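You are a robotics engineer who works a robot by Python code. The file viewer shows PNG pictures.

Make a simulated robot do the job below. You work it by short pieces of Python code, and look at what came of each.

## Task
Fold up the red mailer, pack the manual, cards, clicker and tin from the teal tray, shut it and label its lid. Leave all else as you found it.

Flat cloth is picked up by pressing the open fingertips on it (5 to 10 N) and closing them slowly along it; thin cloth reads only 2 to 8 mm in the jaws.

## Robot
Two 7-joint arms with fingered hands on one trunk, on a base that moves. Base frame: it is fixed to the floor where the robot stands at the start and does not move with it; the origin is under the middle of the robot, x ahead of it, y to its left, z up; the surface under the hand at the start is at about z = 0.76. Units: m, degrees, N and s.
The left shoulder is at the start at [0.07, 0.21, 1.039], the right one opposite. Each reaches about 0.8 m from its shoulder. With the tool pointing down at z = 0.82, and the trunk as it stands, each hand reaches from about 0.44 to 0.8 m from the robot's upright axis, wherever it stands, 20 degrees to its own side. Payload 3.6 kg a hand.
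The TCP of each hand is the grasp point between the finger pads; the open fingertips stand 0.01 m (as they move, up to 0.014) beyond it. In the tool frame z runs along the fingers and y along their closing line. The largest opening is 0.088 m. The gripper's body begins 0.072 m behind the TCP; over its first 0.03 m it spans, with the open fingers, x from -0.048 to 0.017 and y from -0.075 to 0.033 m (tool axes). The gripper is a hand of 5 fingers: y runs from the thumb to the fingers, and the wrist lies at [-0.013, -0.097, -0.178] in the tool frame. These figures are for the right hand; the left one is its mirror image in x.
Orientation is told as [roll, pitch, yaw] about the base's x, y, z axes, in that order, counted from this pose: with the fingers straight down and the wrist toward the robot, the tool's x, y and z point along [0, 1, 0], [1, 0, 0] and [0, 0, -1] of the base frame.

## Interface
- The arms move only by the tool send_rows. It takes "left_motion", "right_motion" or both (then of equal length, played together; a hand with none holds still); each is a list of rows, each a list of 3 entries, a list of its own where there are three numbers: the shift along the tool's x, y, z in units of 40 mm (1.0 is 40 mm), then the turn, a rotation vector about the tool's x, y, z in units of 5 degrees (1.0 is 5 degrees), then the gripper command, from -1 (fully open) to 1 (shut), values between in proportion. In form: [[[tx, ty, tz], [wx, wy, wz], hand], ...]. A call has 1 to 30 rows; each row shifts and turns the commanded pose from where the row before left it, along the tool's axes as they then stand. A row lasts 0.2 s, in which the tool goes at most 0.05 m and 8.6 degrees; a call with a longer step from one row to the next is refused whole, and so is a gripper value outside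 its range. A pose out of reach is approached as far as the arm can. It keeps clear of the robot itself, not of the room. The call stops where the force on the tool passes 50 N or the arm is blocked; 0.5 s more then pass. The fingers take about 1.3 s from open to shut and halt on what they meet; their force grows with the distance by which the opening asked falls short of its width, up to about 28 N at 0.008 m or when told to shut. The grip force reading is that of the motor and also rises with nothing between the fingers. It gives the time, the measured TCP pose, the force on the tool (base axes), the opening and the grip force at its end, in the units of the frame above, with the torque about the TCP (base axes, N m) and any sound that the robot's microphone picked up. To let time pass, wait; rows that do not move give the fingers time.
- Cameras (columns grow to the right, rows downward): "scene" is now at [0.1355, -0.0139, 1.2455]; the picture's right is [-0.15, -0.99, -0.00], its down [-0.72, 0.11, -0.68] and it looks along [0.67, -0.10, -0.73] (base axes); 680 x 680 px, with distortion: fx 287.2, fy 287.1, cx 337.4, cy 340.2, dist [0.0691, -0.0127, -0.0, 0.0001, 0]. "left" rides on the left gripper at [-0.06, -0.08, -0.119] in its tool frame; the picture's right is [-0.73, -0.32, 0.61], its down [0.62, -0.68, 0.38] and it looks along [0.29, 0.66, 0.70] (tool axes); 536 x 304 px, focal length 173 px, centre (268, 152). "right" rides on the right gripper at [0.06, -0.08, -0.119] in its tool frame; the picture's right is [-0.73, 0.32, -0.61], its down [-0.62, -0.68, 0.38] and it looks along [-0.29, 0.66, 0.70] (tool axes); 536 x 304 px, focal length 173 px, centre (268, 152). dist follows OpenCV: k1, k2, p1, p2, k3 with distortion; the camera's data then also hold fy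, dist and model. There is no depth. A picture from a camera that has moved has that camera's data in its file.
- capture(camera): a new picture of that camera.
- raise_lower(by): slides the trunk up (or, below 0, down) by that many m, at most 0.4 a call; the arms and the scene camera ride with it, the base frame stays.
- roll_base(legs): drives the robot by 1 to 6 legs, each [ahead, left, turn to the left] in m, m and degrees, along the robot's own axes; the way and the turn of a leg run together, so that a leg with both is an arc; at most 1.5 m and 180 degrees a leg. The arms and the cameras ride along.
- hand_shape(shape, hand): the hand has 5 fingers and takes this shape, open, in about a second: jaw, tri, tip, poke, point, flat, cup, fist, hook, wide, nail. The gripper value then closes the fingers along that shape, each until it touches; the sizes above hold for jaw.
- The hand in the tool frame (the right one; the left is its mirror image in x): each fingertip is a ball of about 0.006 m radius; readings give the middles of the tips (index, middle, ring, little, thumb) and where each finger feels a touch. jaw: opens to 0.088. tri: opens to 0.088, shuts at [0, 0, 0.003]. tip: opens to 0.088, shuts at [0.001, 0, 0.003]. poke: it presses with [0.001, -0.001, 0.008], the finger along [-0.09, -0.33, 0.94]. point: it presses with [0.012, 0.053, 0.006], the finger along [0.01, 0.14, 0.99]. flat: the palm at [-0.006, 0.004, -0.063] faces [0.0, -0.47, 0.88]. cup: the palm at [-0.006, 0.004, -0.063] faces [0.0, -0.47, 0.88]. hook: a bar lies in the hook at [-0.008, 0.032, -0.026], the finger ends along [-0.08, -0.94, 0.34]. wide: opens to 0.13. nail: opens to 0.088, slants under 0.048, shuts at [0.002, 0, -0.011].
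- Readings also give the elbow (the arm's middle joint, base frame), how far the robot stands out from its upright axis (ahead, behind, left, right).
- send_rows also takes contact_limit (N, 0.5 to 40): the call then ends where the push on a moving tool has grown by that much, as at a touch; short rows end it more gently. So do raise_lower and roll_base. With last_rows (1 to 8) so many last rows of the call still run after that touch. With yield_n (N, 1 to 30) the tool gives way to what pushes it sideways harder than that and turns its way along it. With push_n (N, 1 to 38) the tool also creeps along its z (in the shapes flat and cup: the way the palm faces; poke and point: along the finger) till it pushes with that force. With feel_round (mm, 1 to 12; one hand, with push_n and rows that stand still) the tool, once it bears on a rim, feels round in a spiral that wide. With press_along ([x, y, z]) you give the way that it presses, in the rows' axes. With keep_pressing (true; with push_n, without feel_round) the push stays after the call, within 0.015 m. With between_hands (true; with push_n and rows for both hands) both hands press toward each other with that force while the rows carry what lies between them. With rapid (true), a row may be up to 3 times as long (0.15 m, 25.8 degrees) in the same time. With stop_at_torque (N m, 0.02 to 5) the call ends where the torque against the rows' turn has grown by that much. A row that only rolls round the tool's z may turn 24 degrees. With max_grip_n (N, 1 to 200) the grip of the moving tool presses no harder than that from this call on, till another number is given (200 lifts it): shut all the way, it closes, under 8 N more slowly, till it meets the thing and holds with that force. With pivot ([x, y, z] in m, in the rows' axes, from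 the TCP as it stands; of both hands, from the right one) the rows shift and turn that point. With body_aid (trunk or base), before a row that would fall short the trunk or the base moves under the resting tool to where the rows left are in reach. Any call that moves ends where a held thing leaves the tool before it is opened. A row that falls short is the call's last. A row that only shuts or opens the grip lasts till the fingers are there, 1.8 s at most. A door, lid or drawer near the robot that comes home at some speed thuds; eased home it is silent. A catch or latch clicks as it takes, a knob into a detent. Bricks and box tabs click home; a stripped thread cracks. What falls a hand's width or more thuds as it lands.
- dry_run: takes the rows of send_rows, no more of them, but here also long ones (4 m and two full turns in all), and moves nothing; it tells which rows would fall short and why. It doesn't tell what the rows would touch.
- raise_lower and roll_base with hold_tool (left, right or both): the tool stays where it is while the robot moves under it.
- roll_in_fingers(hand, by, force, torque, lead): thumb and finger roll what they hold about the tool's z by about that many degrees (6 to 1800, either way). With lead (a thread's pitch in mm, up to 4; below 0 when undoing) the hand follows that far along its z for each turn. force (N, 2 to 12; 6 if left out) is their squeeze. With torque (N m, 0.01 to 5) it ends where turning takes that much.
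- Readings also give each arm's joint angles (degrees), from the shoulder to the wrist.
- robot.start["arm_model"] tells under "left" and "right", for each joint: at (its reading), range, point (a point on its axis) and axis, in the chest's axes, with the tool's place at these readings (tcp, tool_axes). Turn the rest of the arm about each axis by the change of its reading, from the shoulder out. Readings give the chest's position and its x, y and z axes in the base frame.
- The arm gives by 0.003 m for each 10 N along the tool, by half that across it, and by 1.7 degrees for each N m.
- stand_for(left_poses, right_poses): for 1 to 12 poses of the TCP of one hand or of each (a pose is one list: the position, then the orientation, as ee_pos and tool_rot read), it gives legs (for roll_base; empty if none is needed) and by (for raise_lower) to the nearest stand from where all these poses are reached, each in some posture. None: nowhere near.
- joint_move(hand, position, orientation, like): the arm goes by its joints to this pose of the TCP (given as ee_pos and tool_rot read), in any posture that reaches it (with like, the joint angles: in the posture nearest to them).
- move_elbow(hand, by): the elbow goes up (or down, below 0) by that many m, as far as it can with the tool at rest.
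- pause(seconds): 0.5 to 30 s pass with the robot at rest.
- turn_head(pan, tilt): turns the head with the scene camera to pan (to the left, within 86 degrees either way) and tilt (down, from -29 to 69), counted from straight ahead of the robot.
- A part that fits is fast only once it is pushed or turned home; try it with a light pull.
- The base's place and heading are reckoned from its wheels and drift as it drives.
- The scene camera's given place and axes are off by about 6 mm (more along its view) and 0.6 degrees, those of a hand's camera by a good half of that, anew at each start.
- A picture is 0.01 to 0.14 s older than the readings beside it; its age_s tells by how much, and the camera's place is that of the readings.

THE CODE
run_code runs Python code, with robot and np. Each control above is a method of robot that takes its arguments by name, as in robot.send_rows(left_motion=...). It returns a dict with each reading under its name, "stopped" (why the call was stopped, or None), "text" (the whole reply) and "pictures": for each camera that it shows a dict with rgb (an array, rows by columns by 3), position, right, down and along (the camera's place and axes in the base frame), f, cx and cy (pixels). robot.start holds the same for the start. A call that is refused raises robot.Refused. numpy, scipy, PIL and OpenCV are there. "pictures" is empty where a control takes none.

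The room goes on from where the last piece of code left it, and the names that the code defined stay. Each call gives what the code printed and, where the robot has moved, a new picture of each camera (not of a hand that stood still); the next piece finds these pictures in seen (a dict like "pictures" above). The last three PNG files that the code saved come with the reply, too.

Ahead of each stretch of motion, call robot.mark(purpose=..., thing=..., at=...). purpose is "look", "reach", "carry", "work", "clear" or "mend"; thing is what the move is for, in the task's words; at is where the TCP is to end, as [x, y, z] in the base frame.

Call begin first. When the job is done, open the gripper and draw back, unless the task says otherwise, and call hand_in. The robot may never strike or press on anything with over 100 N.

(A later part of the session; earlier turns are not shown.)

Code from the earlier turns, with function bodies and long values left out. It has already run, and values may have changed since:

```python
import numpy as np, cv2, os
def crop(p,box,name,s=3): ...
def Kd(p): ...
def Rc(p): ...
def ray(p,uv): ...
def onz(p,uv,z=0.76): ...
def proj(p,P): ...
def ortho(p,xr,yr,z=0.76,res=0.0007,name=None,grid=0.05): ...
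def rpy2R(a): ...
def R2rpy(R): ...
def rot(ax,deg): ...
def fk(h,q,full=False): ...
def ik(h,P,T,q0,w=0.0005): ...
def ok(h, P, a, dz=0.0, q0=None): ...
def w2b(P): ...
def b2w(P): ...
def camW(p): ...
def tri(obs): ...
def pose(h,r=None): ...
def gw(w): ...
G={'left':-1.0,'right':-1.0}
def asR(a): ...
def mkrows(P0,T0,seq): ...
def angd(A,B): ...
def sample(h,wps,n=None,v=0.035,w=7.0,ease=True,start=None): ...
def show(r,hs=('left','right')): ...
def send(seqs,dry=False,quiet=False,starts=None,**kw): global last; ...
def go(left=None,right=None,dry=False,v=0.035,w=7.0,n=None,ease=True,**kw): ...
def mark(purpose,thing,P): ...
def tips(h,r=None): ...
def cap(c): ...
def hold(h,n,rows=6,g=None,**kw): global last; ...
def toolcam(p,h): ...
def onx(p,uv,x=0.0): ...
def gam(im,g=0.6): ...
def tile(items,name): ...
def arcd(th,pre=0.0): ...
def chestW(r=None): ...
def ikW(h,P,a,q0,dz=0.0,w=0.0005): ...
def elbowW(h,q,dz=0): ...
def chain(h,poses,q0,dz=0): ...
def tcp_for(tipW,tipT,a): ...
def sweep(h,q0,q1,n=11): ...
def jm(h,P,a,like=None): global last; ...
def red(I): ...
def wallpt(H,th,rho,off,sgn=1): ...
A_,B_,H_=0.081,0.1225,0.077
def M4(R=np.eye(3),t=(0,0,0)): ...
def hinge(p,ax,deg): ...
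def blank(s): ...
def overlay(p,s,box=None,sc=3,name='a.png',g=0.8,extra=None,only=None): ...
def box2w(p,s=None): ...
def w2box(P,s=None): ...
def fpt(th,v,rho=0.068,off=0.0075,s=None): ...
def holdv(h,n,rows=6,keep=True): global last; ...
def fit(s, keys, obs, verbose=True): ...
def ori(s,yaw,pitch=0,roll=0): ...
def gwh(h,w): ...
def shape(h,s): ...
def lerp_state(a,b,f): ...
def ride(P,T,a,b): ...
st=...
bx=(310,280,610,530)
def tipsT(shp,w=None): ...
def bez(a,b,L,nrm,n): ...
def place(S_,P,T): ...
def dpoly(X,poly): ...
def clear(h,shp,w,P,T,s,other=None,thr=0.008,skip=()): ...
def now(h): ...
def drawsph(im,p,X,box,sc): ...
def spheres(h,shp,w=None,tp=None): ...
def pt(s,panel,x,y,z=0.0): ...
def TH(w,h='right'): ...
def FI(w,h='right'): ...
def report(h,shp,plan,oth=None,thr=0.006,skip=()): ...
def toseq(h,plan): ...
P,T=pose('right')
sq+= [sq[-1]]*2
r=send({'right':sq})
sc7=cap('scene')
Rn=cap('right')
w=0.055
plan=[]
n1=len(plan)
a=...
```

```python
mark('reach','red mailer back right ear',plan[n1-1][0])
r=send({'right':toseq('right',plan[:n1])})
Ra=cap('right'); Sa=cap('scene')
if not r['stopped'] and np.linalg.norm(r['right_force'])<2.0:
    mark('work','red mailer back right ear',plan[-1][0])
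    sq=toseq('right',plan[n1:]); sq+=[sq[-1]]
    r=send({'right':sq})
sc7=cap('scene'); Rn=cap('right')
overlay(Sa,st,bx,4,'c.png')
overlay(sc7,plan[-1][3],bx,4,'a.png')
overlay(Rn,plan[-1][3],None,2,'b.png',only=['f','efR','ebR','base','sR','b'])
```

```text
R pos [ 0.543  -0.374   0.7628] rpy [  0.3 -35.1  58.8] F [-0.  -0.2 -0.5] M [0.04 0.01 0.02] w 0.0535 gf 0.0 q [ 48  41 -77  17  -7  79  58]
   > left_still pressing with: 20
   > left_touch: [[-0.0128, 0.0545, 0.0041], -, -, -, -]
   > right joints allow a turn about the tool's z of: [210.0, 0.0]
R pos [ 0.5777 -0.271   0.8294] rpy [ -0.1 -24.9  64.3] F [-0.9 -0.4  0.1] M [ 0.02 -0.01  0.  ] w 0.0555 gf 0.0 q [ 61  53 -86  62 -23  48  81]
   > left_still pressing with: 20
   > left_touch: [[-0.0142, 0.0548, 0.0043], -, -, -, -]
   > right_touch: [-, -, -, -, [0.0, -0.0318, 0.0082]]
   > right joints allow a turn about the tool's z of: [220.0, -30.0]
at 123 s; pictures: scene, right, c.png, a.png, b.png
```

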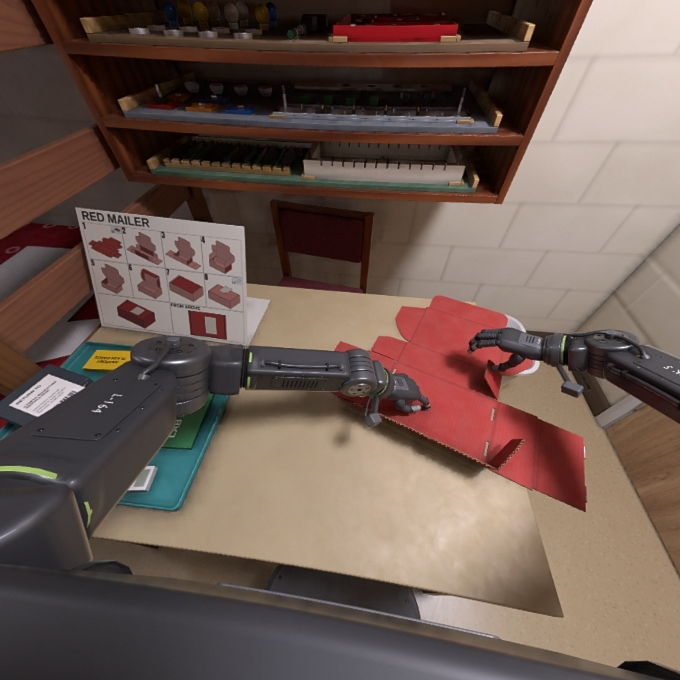

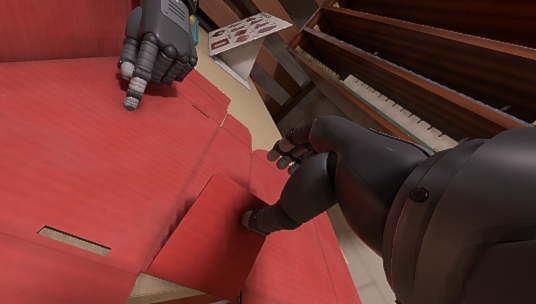

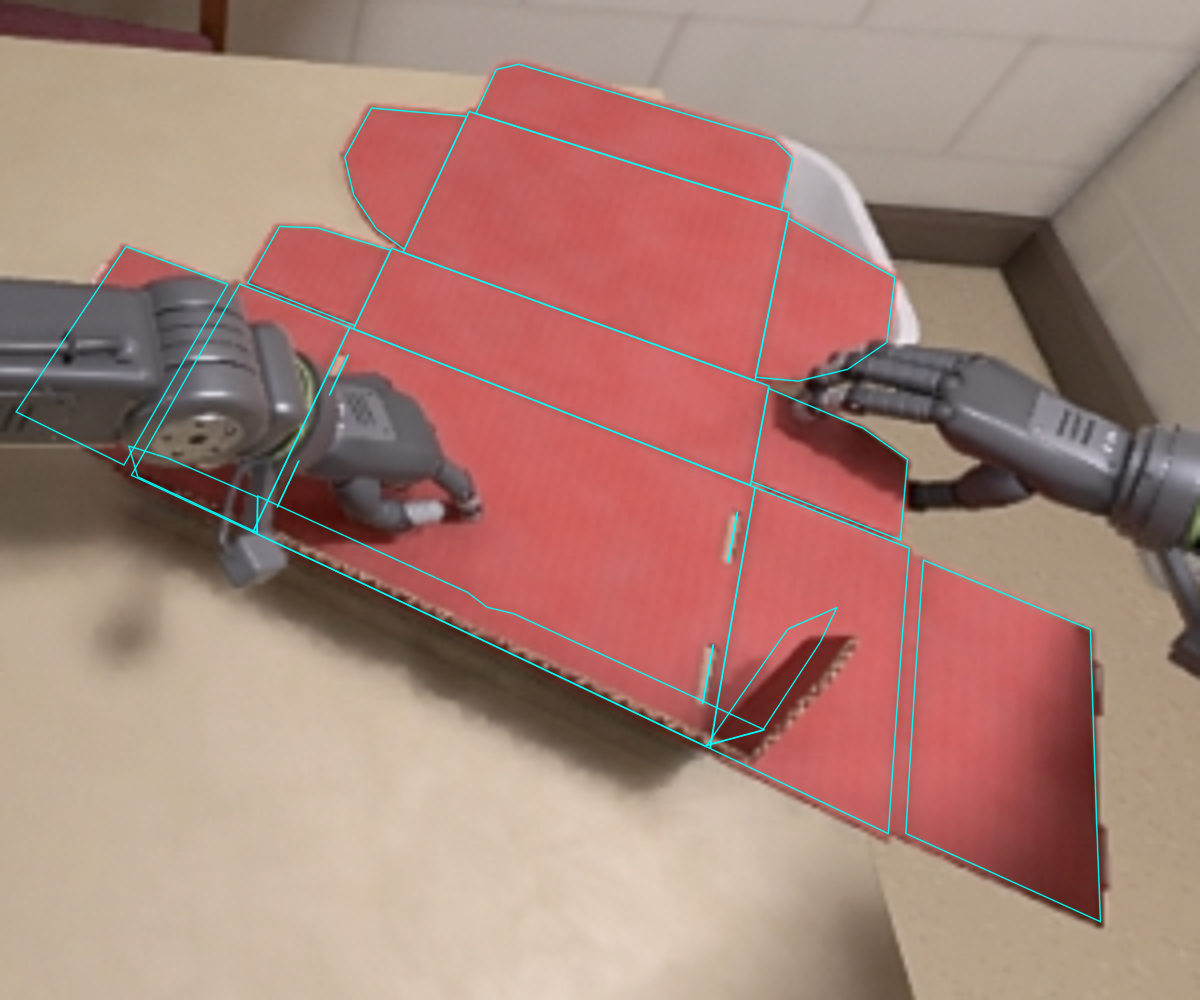

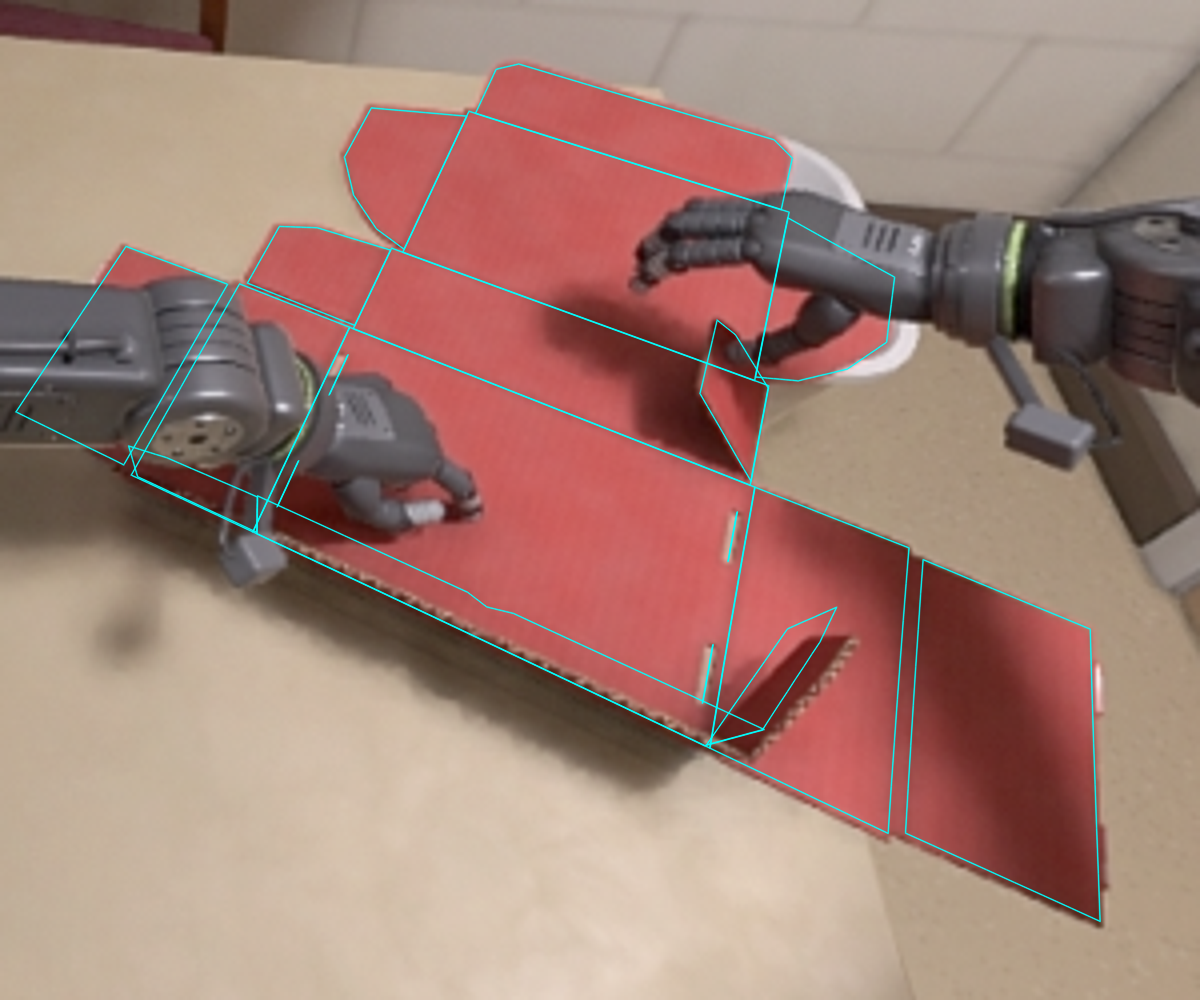

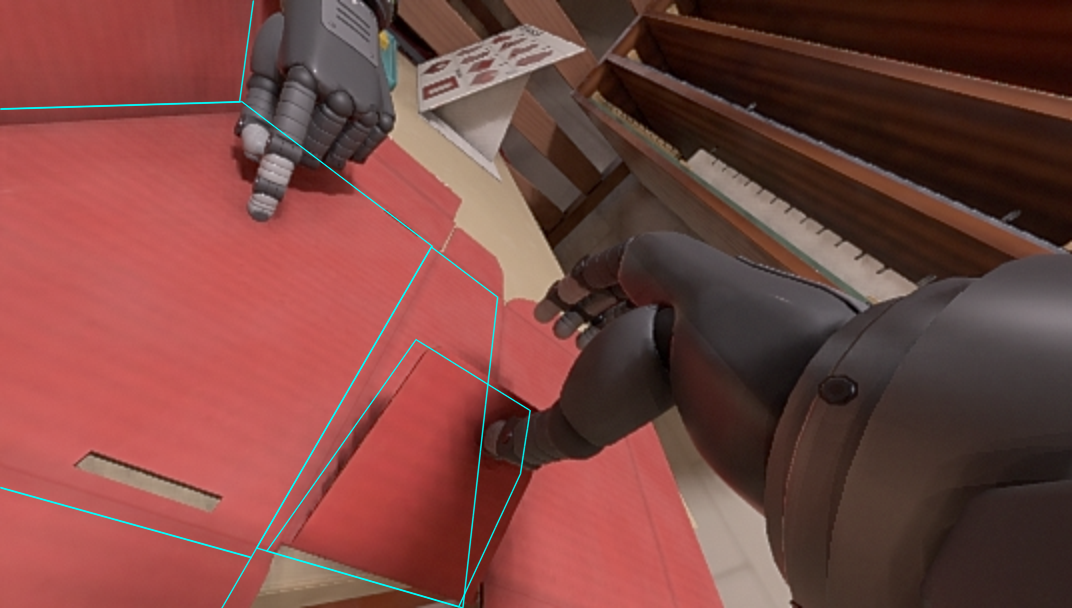

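```python
st.update(f=66,efR=68,ebR=90)
PIN=np.array([0,-0.0033,0.0025])
plan=[]
for e,pi,w in ((122,-23,0.05),(112,-19,0.044),(102,-14,0.036),(94,-9,0.028),(88,-6,0.022),(86,-5,0.018)):
    s=dict(st,ebR=e); a=ori(st,86,pi)
    plan.append((tcp_for(pt(s,'ebR',A_+0.049,-0.120-0.056,-0.0075),TH(w),a),a,w,s))
pre=plan
plan=[]
for th in (0,3,9,17,26,35,44,53,62,70,77,83,87,89):
    s=dict(st,b=th); a=ori(st,86,-5,-20*th/89)
    plan.append((tcp_for(pt(s,'ebR',A_+0.049,-0.120-0.056,0),PIN,a),a,0.0,s))
pull=plan
report('right','jaw',pre,now('left')); report('right','jaw',pull,now('left'),skip=('ebR',))
for th in (60,89,100): print(clear('left','point',0,*pose('left'),dict(st,b=th),thr=0.03,skip=('base','table')))
send({'right':toseq('right',pre+pull)},dry=True)
```

```text
[ 0.132 -0.069  0.827] [  0. -23.  67.] 0.05 ['ebR:th_10 0']
[ 0.132 -0.08   0.828] [  0. -19.  67.] 0.044 ['ebR:th_10 0']
[ 0.132 -0.093  0.826] [ -0. -14.  67.] 0.036 ['ebR:th_10 0']
[ 0.131 -0.104  0.823] [ 0. -9. 67.] 0.028 ['ebR:th_10 0']
[ 0.131 -0.113  0.821] [ 0. -6. 67.] 0.022 ['ebR:th_10 0']
[ 0.131 -0.117  0.821] [ 0. -5. 67.] 0.018 ['ebR:th_10 0']
[ 0.13  -0.117  0.82 ] [ 0. -5. 67.] 0.0 []
[ 0.127 -0.117  0.823] [-1. -5. 67.] 0.0 []
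[ 0.121 -0.117  0.827] [-2. -5. 67.] 0.0 []
[ 0.112 -0.117  0.832] [-4. -5. 67.] 0.0 []
[ 0.1   -0.117  0.836] [-6. -5. 67.] 0.0 []
[ 0.089 -0.117  0.838] [-8. -5. 67.] 0.0 []
[ 0.077 -0.117  0.839] [-10.  -5.  67.] 0.0 []
[ 0.065 -0.117  0.837] [-12.  -5.  67.] 0.0 []
[ 0.054 -0.117  0.834] [-14.  -5.  67.] 0.0 []
[ 0.045 -0.117  0.829] [-16.  -5.  67.] 0.0 []
[ 0.037 -0.117  0.825] [-17.  -5.  67.] 0.0 []
[ 0.031 -0.117  0.82 ] [-19.  -5.  67.] 0.0 []
[ 0.027 -0.117  0.816] [-20.  -5.  67.] 0.0 []
[ 0.025 -0.117  0.814] [-20.  -5.  67.] 0.0 []
['f:flange 27', 'efL:flange 27']
['f:flange 27', 'efL:flange 27']
['f:flange 27', 'efL:flange 27']
every row is in reach
right fingertips at the last pose, as now bent (base frame): [[0.532, -0.459, 0.813], [0.545, -0.462, 0.817], [0.557, -0.466, 0.825], [0.564, -0.471, 0.839], [0.518, -0.525, 0.808]]
at 123 s; pictures: scene
```

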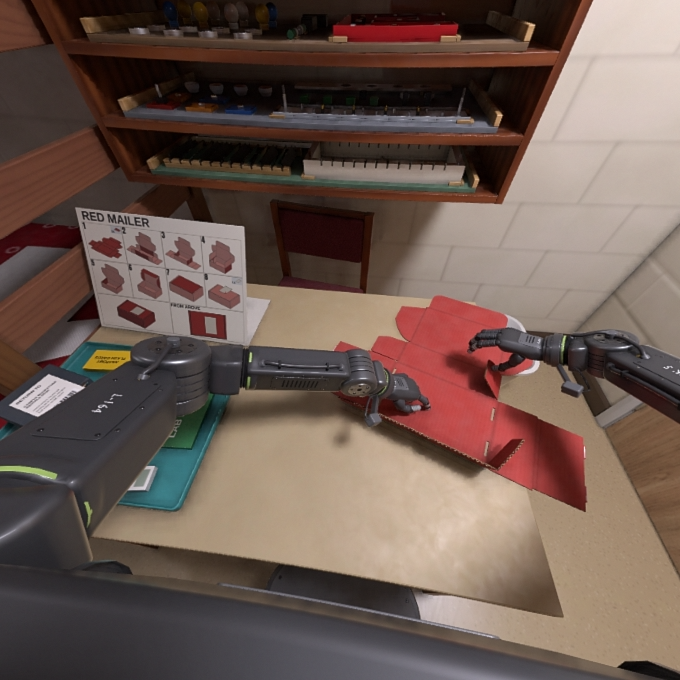

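```python
mark('reach','red mailer back right ear',pull[0][0])
r=send({'right':toseq('right',pre)+[(pull[0][0],pull[0][1],0.88)]},quiet=True)
last=robot.send_rows(right_motion=[[[0,0,0],[0,0,0],1.0]],max_grip_n=24); G['right']=1.0; show(last,('right',))
tch=last.get('right_touch'); print(tch)
okp=last['right_grasp_force']>15
Ra=cap('right')
if okp:
    mark('work','red mailer back wall',pull[-1][0])
    r=holdv('left',26,3)
    sq=[(P,T,1.0) for P,T,w,s in pull[1:]]; sq+=[sq[-1]]*2
    r=send({'right':sq})
sc7=cap('scene'); Rn=cap('right')
bx=(310,200,610,530)
overlay(sc7,dict(st,b=89),bx,3.3,'a.png')
overlay(Rn,dict(st,b=89),None,2,'b.png',only=['f','efR','ebR','base','sR','b'])
overlay(Ra,None,None,2,'c.png')
```

```text
R pos [ 0.5561 -0.3262  0.82  ] rpy [-0.1 -5.4 66.5] F [ 2.1 -0.6  2.6] M [ 0.01 -0.06  0.02] w 0.0062 gf 23.6 q [ 73  56 -99  64 -42  50  96]
   > left_mean force: [2.19, -2.2, 20.27]
   > left_still pressing with: 20
   > left_touch: [[-0.0141, 0.0552, 0.0048], -, -, -, -]
   > right_mean force: [0.59, 0.01, 1.75]
   > right_touch: [[0.0085, 0.0033, 0.0015], [-0.0093, 0.0051, 0.0014], [-0.0199, 0.0063, 0.0003], -, [0.0025, 0.0016, -0.0005]]
   > right joints allow a turn about the tool's z of: [30.0, -30.0]
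[[0.0085, 0.0033, 0.0015], [-0.0093, 0.0051, 0.0014], [-0.0199, 0.0063, 0.0003], None, [0.0025, 0.0016, -0.0005]]
L pos [ 0.4603 -0.099   0.7596] rpy [ -0.5  -6.9 -69.9] F [-0.2 -0.6 24.2] M [-1.39 -0.17  0.04] w 0.0 gf 0.0 q [ 61  17 -97  84  58 -29   6]
   > left_mean force: [0.8, -0.84, 23.17]
   > left_still pressing with: 26
   > left_touch: [[-0.0123, 0.0557, 0.0021], -, -, -, -]
   > right_mean force: [2.33, -0.05, 1.78]
   > right_touch: [[0.0076, 0.0046, 0.0013], [-0.0087, 0.0048, 0.0025], [-0.0201, 0.006, 0.0005], -, [0.0028, 0.0016, 0.0001]]
   > left joints allow a turn about the tool's z of: [10.0, -70.0]
R pos [ 0.4552 -0.2899  0.8154] rpy [-20.   -4.7  67.1] F [ 5.1 -1.4  1.6] M [-0.13 -0.08  0.18] w 0.0059 gf 24.5 q [  82   76 -119  110  -89   12  131]
   > left_mean force: [-3.96, -0.54, 26.27]
   > left_still pressing with: 26
   > left_touch: [[-0.0142, 0.0567, 0.0038], -, -, -, -]
   > right_mean force: [5.63, -0.16, 1.95]
   > right_touch: [[0.0031, 0.0053, 0.0015], [-0.0084, 0.0042, 0.0021], [-0.0234, 0.0042, 0.0002], [-0.0364, 0.0036, -0.0095], [0.0002, 0.002, 0.0003]]
   > right joints allow a turn about the tool's z of: [0.0, 0.0]
at 131 s; pictures: scene, right, left, a.png, b.png, c.png
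```

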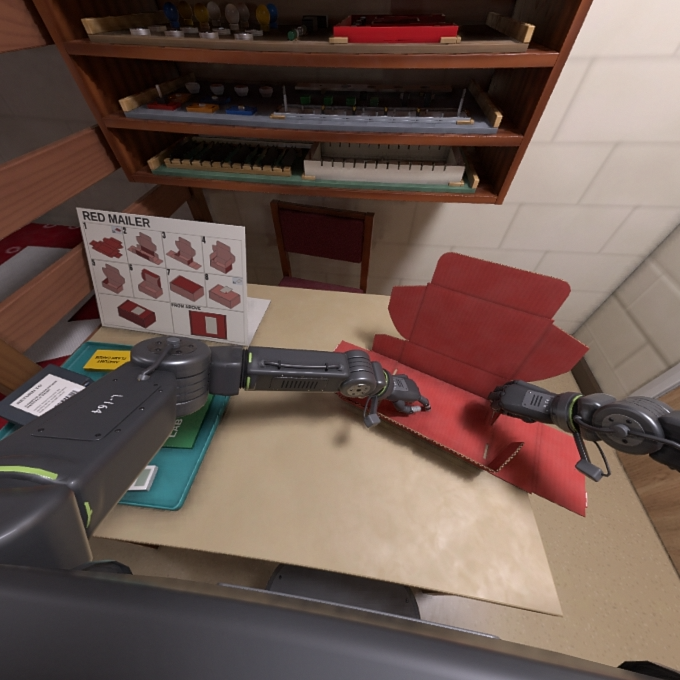

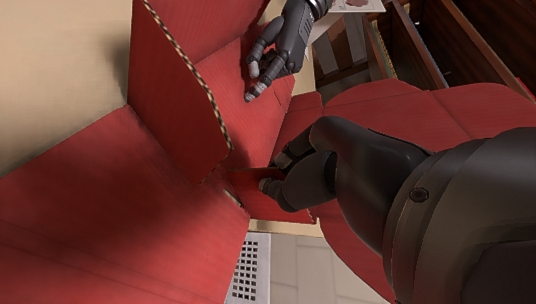

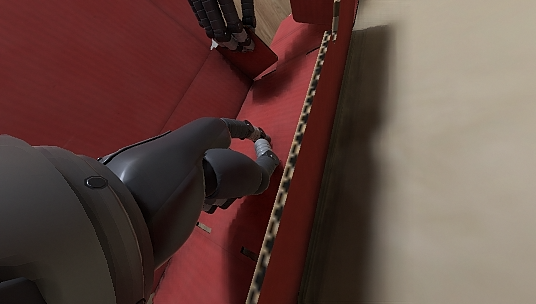

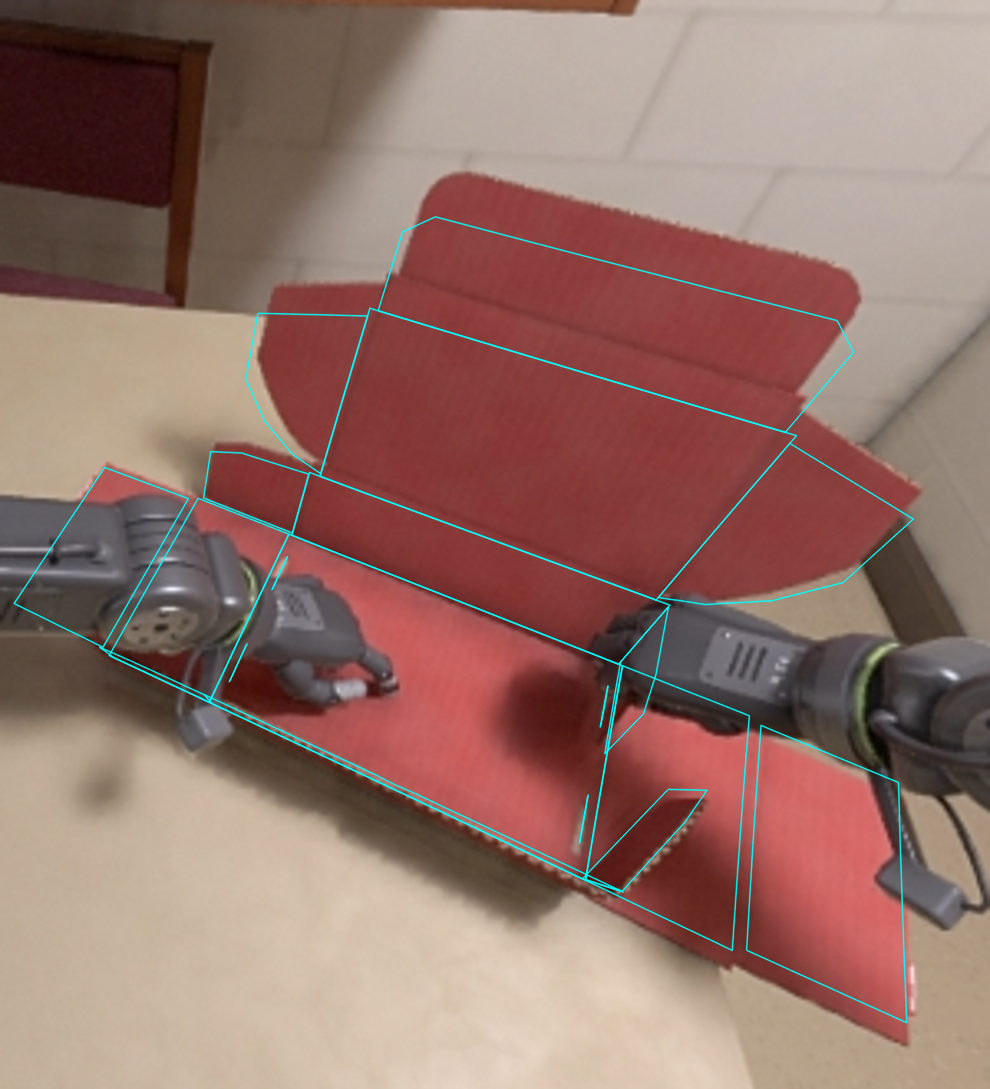

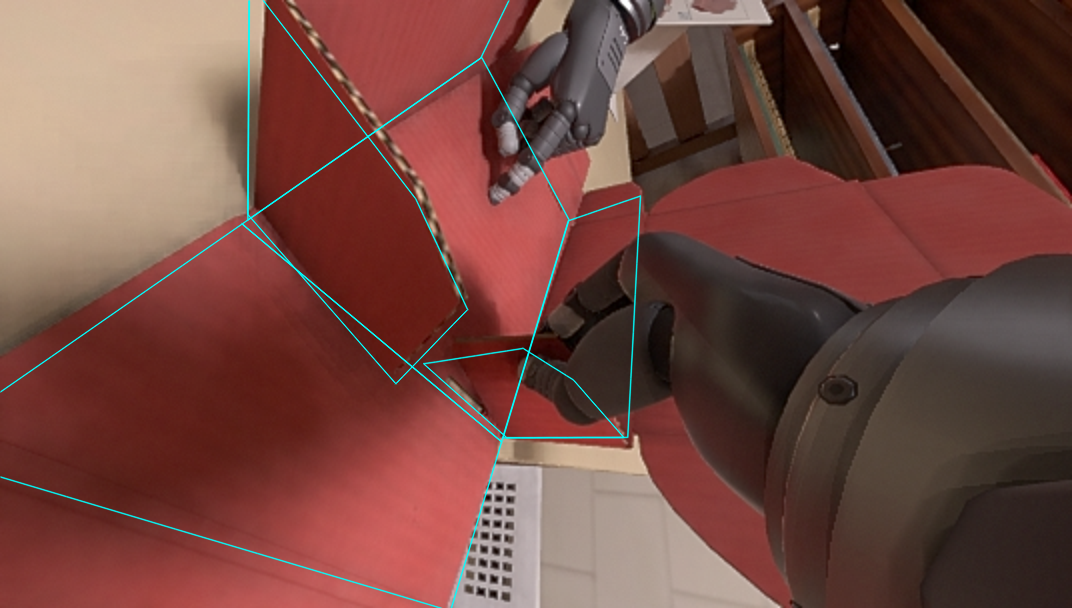

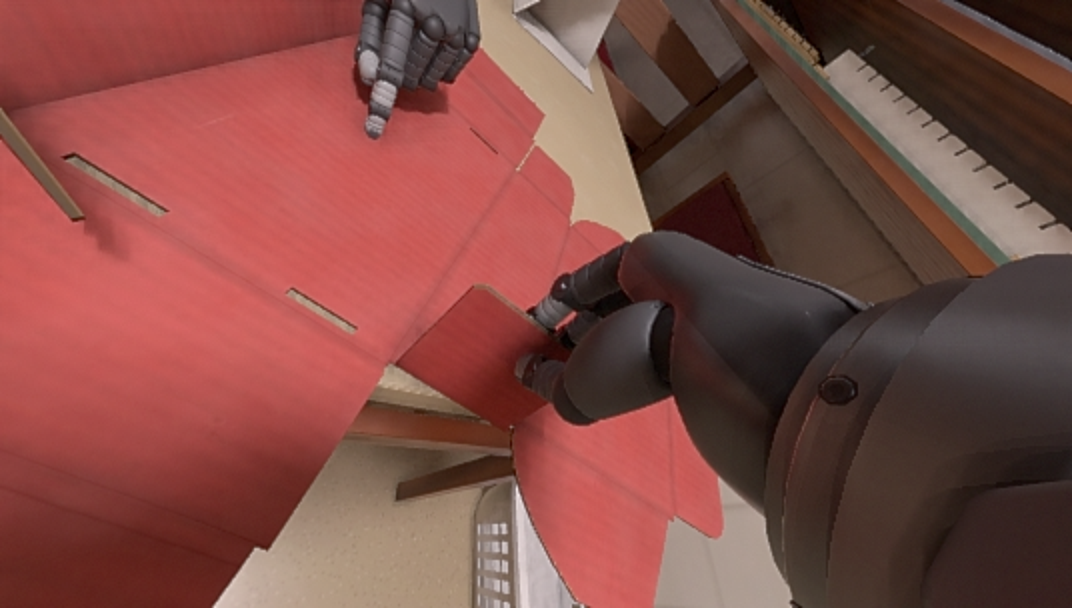

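```python
st=fit(dict(st,b=82),['x','y','yaw','b','lid'],[(sc7,bx,3.3,[('iL',2,107,463),('iR',1,908,1045),('iR',2,900,792),('sR',1,731,968),('ebL',2,216,443),('lid',1,392,277),('lid',2,803,398),('dL',4,274,285),('dR',4,921,490),('slotR1',0,577,855)])])
P,T=pose('right')
mark('work','red mailer back wall: hold upright',P-[0,0,0.008])
last=robot.send_rows(right_motion=[[[0,0,0],[0,0,0],1.0]]*8,push_n=10,keep_pressing=True,press_along=[float(x) for x in T.T@np.array([0,0,-1.])]); show(last)
sc7=cap('scene'); Rn=cap('right')
overlay(sc7,dict(st,b=89),bx,3.3,'a.png')
overlay(Rn,dict(st,b=89),None,2,'b.png',only=['f','efR','ebR','base','sR','b'])
```

```text
{'x': 0.4651, 'y': -0.1717, 'yaw': -20.565, 'f': 66, 'efR': 68, 'ebR': 90, 'b': 79.358, 'lid': -0.8315} res [ 0.1  1.4 -0.5 -1.1  1.   1.9 -0.3 -1.1  0.6  0.8  0.   0.4 -0.2  0.8
  1.9  1.  -1.8 -0.4  0.1 -0.5]
L pos [ 0.4573 -0.1012  0.7599] rpy [ -0.5  -7.1 -70.4] F [-4.2 -1.8 25.4] M [-1.39 -0.17 -0.21] w 0.0806 gf 0.0 q [ 61  17 -97  84  59 -29   6]
R pos [ 0.4516 -0.2887  0.8096] rpy [-20.2  -4.7  66.9] F [0.1 2.  7.7] M [-0.07 -0.11  0.14] w 0.0057 gf 24.0 q [  81   76 -119  110  -91   11  133]
   > left_mean force: [-3.65, -1.03, 24.65]
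   > left_still pressing with: 26
   > left_touch: [[-0.0131, 0.0556, 0.0043], -, -, -, -]
   > right_mean force: [2.26, 1.15, 5.09]
   > right_still pressing with: 10
   > right_touch: [[0.0052, 0.0049, 0.0022], [-0.0089, 0.0041, 0.0023], [-0.0226, 0.0031, 0.0012], [-0.0353, 0.0042, -0.01], [0.0017, 0.0021, 0.0002]]
   > right joints allow a turn about the tool's z of: [0.0, 0.0]
at 134 s; pictures: scene, right, a.png, b.png
```

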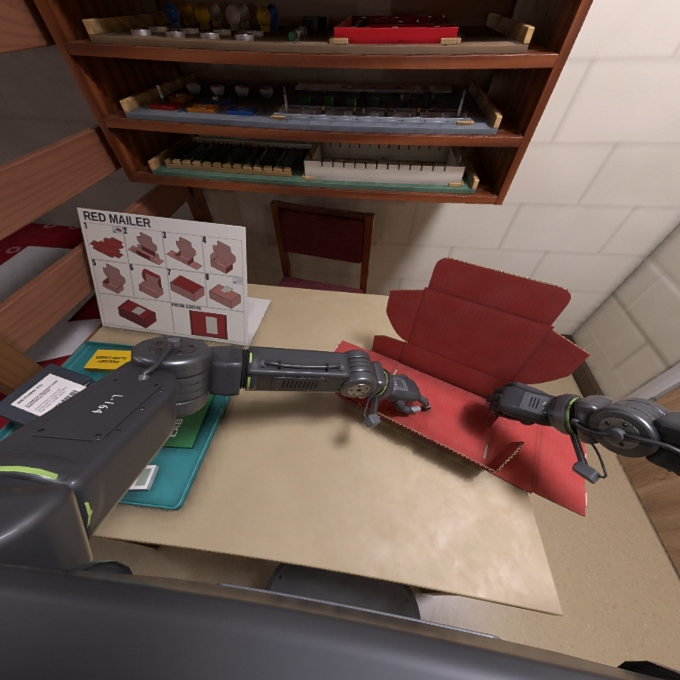

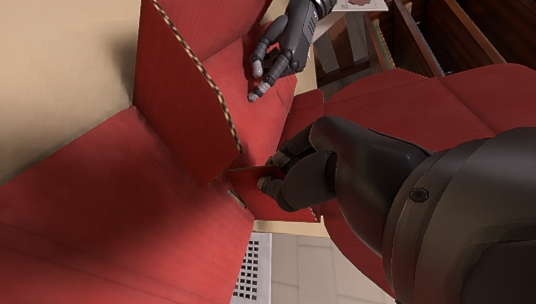

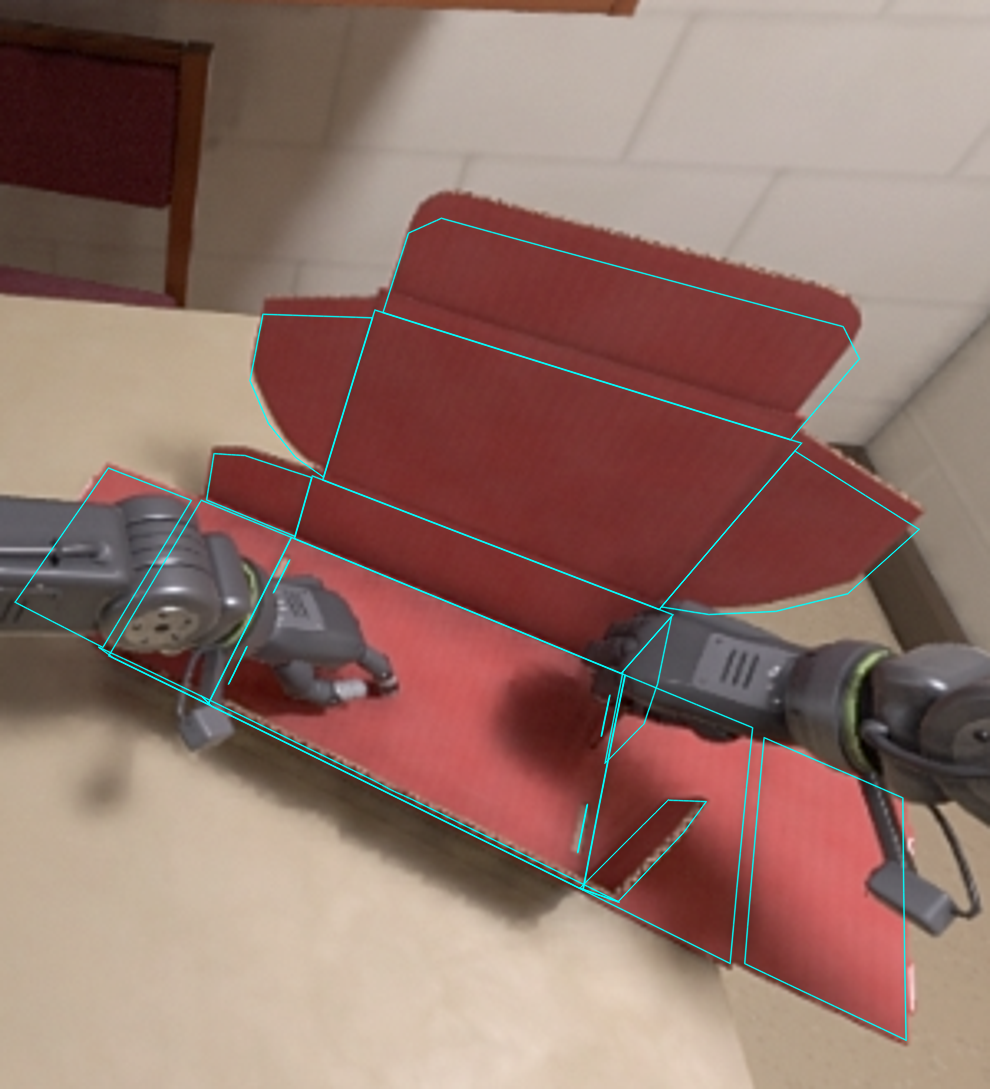

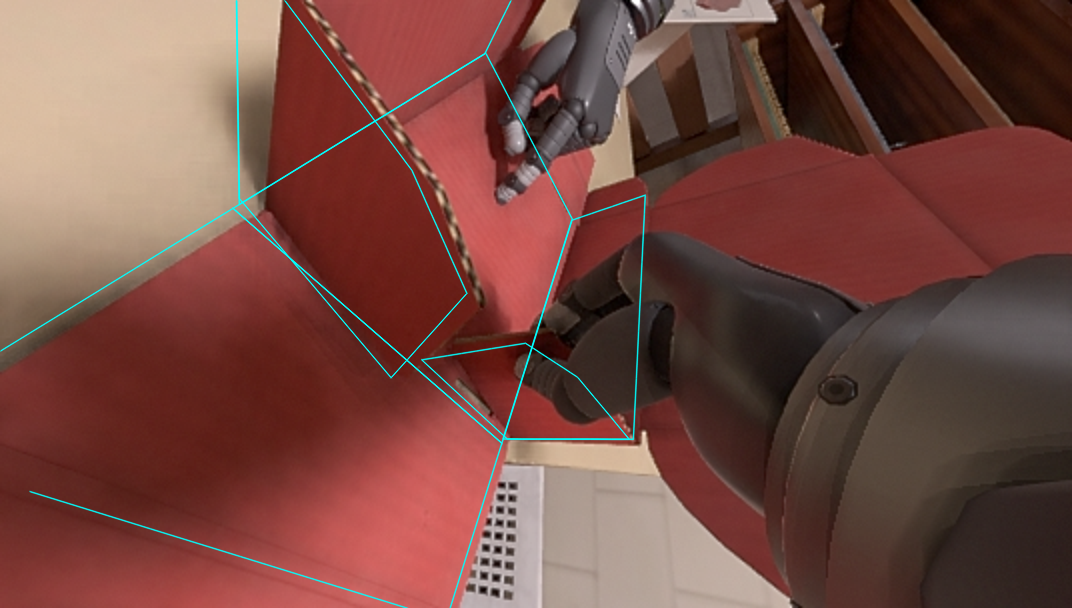

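```python
st.update(b=84,lid=0,ebR=96,x=0.4665,y=-0.171)
P,T=pose('left')
tgtP=box2w((0.025,0.165,0.872)); a=ori(st,-52,-8)
wp=[(P+[0,0,0.045],ori(st,-50,-6),None),(box2w((-0.015,0.09,0.86)),ori(st,-52,-8),None),(tgtP,a,None)]
sq=sample('left',wp)
for p,t,g_ in sq: print(np.round(w2box(p),3),clear('left','point',0,p-[0,0,0.012],t,st,now('right'),thr=0.01))
print(clear('left','jaw',0.088,tgtP-[0,0,0.012],a,st,now('right'),thr=0.02))
send({'left':sq},dry=True)
```

```text
[-0.033  0.062  0.775] ['base:f0_8 3', 'table:f0_8 7']
[-0.033  0.062  0.804] []
[-0.028  0.07   0.835] []
[-0.017  0.087  0.858] []
[-0.006  0.106  0.865] []
[0.008 0.131 0.87 ] []
[0.019 0.154 0.872] []
[0.025 0.165 0.872] []
['dL:f3_7 6']
every row is in reach
left fingertips at the last pose, as now bent (base frame): [[0.599, -0.269, 0.866], [0.589, -0.204, 0.909], [0.599, -0.196, 0.914], [0.608, -0.191, 0.917], [0.582, -0.244, 0.887]]
at 134 s; pictures: scene
```

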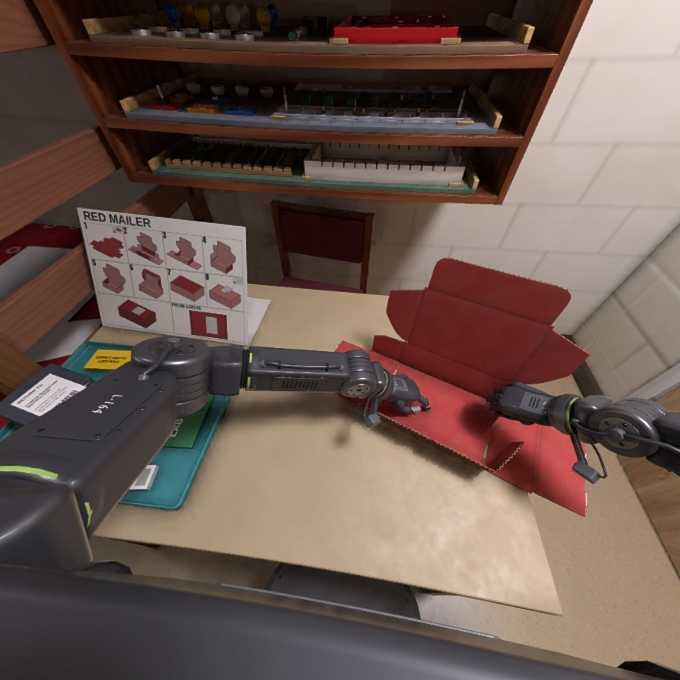

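```python
tgtP=box2w((0.012,0.185,0.865))
wp=[(P+[0,0,0.045],ori(st,-50,-6),None),(box2w((-0.018,0.10,0.855)),ori(st,-52,-8),None),(tgtP,ori(st,-52,-11),None)]
mark('reach','red mailer back left ear',tgtP)
r=go(left=wp); show(r,('right',))
shape('left','jaw')
sc7=cap('scene'); Ln=cap('left')
overlay(sc7,st,bx,3.3,'a.png')
overlay(Ln,st,None,2,'b.png')
```

```text
L pos [ 0.5458 -0.0013  0.8562] rpy [  0.2  -7.7 -72.1] F [0.2 0.3 0.1] M [0.02 0.03 0.  ] w 0.0806 gf 0.0 q [ 70  29 -88  83  93 -38 -28]
   > right_still pressing with: 10
   > right_touch: [[0.004, 0.0062, 0.002], [-0.0092, 0.0044, 0.0023], [-0.0213, 0.0027, 0.0001], [-0.0355, 0.0016, -0.0099], [0.0019, 0.0018, 0.0004]]
   > left joints allow a turn about the tool's z of: [60.0, -10.0]
R pos [ 0.4522 -0.2885  0.8046] rpy [-19.8  -4.7  66.7] F [-2.8  2.8 10. ] M [ 0.   -0.12  0.1 ] w 0.006 gf 23.6 q [  80   75 -119  109  -91   10  132]
   > right_still pressing with: 10
   > right_touch: [[0.004, 0.0062, 0.002], [-0.0092, 0.0044, 0.0023], [-0.0213, 0.0027, 0.0001], [-0.0355, 0.0016, -0.0099], [0.0019, 0.0018, 0.0004]]
   > left joints allow a turn about the tool's z of: [60.0, -10.0]
left jaw [[-0.005, 0.0501, 0.0016], [0.0091, 0.0468, 0.0044], [0.0223, 0.0452, 0.0008], [0.0359, 0.0401, -0.0119], [-0.0005, -0.0486, 0.0026]] 0.0807 None
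at 140 s; pictures: scene, right, left, a.png, b.png
```

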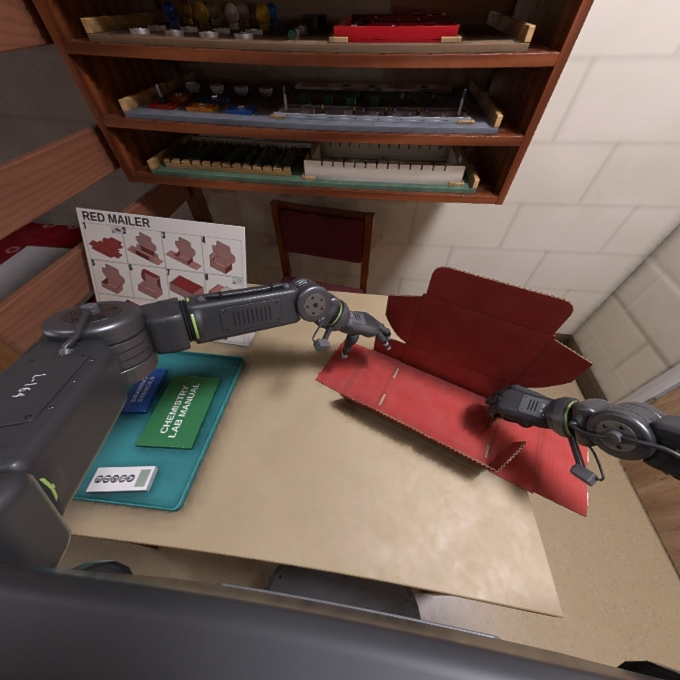

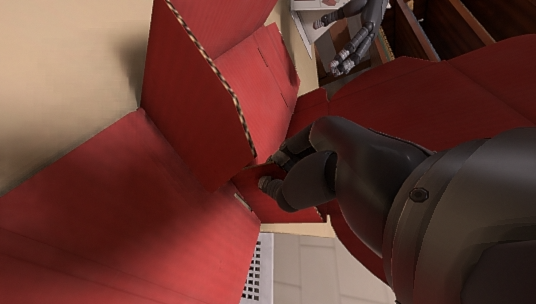

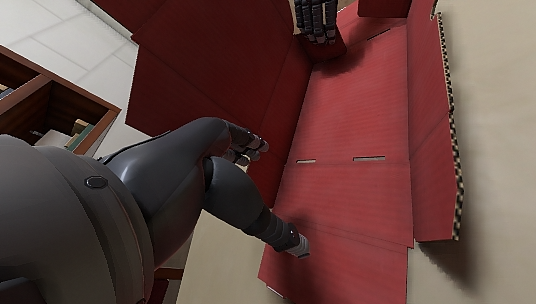

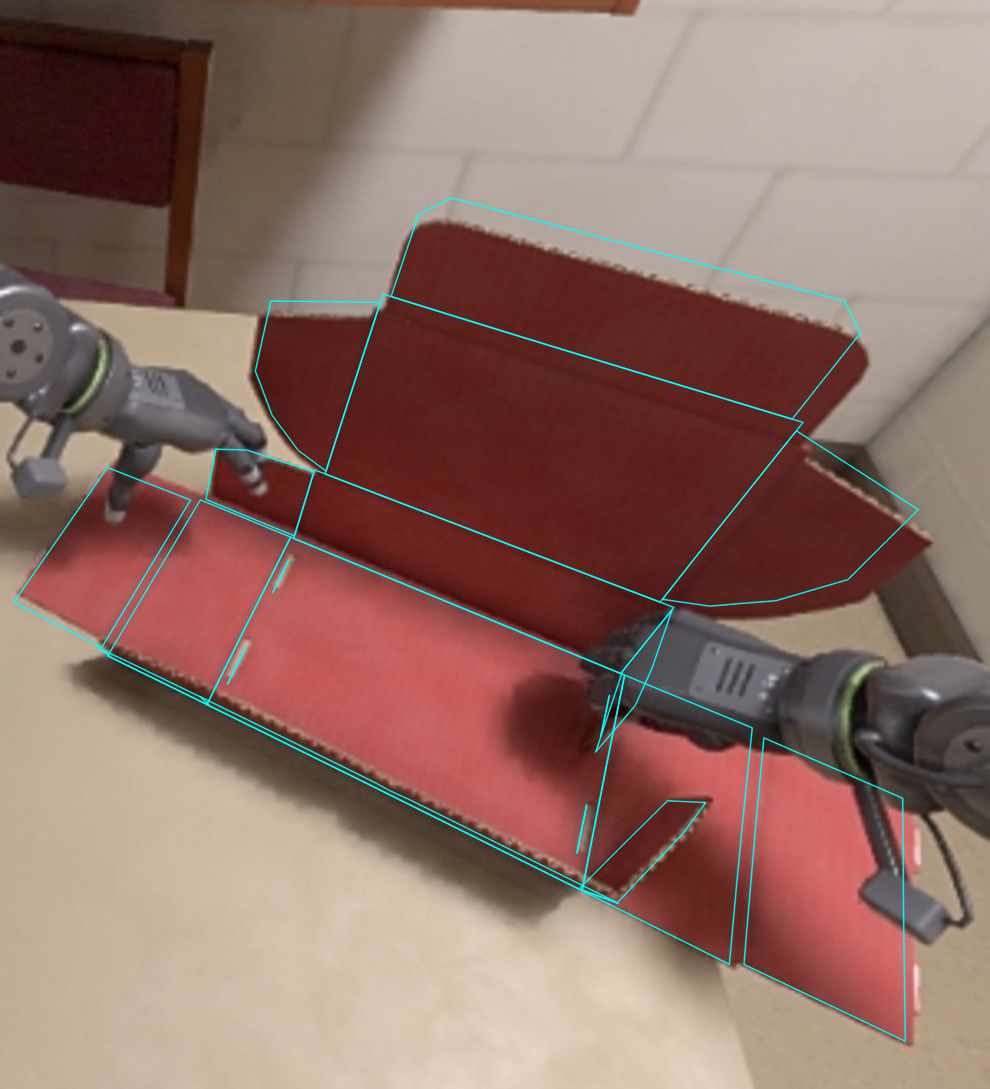

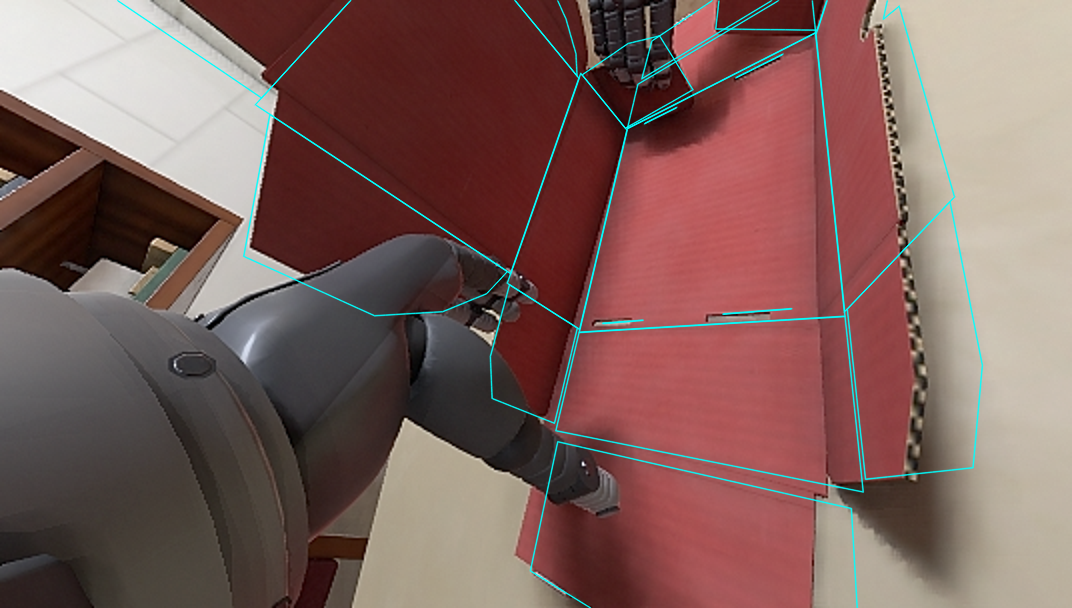

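```python
full=(0,0,536,304)
oS=(sc7,bx,3.3,[('iR',1,913,1044),('slotR1',0,580,853),('slotL1',0,231,680),('slotL1',1,248,643),('slotL2',0,277,590),('slotL2',1,291,557),('iL',1,19,595),('sR',1,735,966),('lid',1,386,313),('lid',2,803,447),('dL',4,260,318),('dR',4,932,541),('efR',2,710,799)])
oL=(Ln,full,2,[('slotL1',0,771,316),('slotL1',1,707,318),('slotL2',0,631,321),('slotL2',1,594,323),('sL',1,828,491),('iL',2,516,555),('efL',2,921,478),('efL',3,927,388),('lid',1,277,88),('dL',4,251,248)])
s1=fit(st,['x','y','yaw','b','f','efR'],[oS])
s2=fit(st,['x','y','yaw','b','f'],[oL])
s3=fit(st,['x','y','z','yaw','roll','pitch','b','f','efR'],[oS,oL])
```

```text
{'x': 0.4676, 'y': -0.1744, 'yaw': -21.1155, 'f': 68.4926, 'efR': 67.7232, 'ebR': 96, 'b': 89.7734, 'lid': 0} res [-1.  -0.   0.2 -0.   0.3  0.4  0.8  0.3  0.2  0.1  0.9  0.3  0.1  0.9
 -0.6 -0.2 -2.3  0.1  1.8  1.2  1.9 -0.7 -1.3 -0.9  0.   0. ]
{'x': 0.4684, 'y': -0.1715, 'yaw': -23.3422, 'f': 64.9096, 'efR': 68, 'ebR': 96, 'b': 88.0593, 'lid': 0} res [ 1.6 -0.8  0.9 -0.7  1.1 -1.   0.3 -1.3 -1.5  1.5 -0.7 -0.9 -2.8  0.5
  2.5 -2.1 -8.2 -1.1 -1.7 -1.7]
{'x': 0.471, 'y': -0.174, 'yaw': -22.4838, 'f': 64.5056, 'efR': 67.2742, 'ebR': 96, 'b': 89.9585, 'lid': 0, 'z': 0.7594, 'roll': -0.7729, 'pitch': -0.4329} res [-3.   0.8 -1.6 -0.8 -0.1 -1.3  0.7 -1.2  0.5 -1.   1.5 -0.7  1.2 -1.2
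 -2.9 -0.4 -3.6 -0.2 -0.3  1.5  1.5 -1.  -2.8 -0.4 -1.9  2.1  0.9 -0.8
  0.8 -0.5  1.4 -0.4  0.7 -0.6 -1.1 -0.9  2.6 -0.6 -2.2 -1.7  2.2 -2.4
 -5.4 -0.6  2.6  1.9]
at 140 s; pictures: none, as the robot has not moved
```

```python
st.update(x=0.469,y=-0.173,yaw=-21.8,b=89.5,f=67,efR=68,ebR=98,ebL=0,efL=0)
def IX(w,h='left'): return tipsT('jaw',w)[0]*([1,1,1] if h=='right' else [-1,1,1])
w=0.07; a=ori(st,-52,-8); p3=[]
print(np.round(w2box(tips('left')[0]),3))
for p in ((0.056,0.165,0.856),(0.072,0.188,0.853),(0.090,0.194,0.846),(0.099,0.191,0.828),(0.099,0.185,0.814)):
    p3.append((tcp_for(box2w(p),IX(w),a),a,w,dict(st)))
for e in (4,17,31,45,59,73,87,100,112,122,129,132):
    s=dict(st,ebL=e); a=ori(st,np.interp(e,[0,130],[-52,-42]),-8)
    p3.append((tcp_for(pt(s,'ebL',A_+0.050,0.120+0.062,-0.0075),IX(w),a),a,w,s))
report('left','jaw',p3,now('right'),thr=0.005)
send({'left':toseq('left',p3)},dry=True)
```

```text
[0.036 0.146 0.861]
[0.035 0.2   0.852] [  0.  -8. -74.] 0.07 ['dL:f2_4 2']
[0.051 0.223 0.849] [  0.  -8. -74.] 0.07 []
[0.069 0.229 0.842] [  0.  -8. -74.] 0.07 []
[0.078 0.226 0.824] [  0.  -8. -74.] 0.07 []
[0.078 0.22  0.81 ] [  0.  -8. -74.] 0.07 []
[0.063 0.218 0.808] [ -0.  -8. -73.] 0.07 ['ebL:f0_6 0']
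[0.048 0.216 0.808] [  0.  -8. -72.] 0.07 ['ebL:f0_6 -0']
[0.033 0.211 0.808] [ -0.  -8. -71.] 0.07 ['ebL:f0_6 -1']
[0.02  0.203 0.808] [  0.  -8. -70.] 0.07 ['ebL:f0_6 -1']
[0.008 0.192 0.808] [  0.  -8. -69.] 0.07 ['ebL:f0_6 -2']
[-0.     0.178  0.808] [ -0.  -8. -68.] 0.07 ['ebL:f0_6 -2']
[-0.005  0.163  0.808] [  0.  -8. -67.] 0.07 ['ebL:f0_6 -2']
[-0.007  0.149  0.808] [  0.  -8. -66.] 0.07 ['ebL:f0_6 -2']
[-0.005  0.135  0.808] [  0.  -8. -65.] 0.07 ['ebL:f0_6 -2']
[-0.002  0.125  0.808] [  0.  -8. -64.] 0.07 ['ebL:f0_6 -2']
[0.002 0.118 0.808] [  0.  -8. -64.] 0.07 ['ebL:f0_6 -2']
[0.003 0.115 0.808] [  0.  -8. -64.] 0.07 ['ebL:f0_6 -2']
every row is in reach
left fingertips at the last pose, as now bent (base frame): [[0.579, -0.307, 0.813], [0.59, -0.299, 0.812], [0.602, -0.292, 0.815], [0.61, -0.281, 0.831], [0.528, -0.222, 0.8]]
at 143 s; pictures: scene
```

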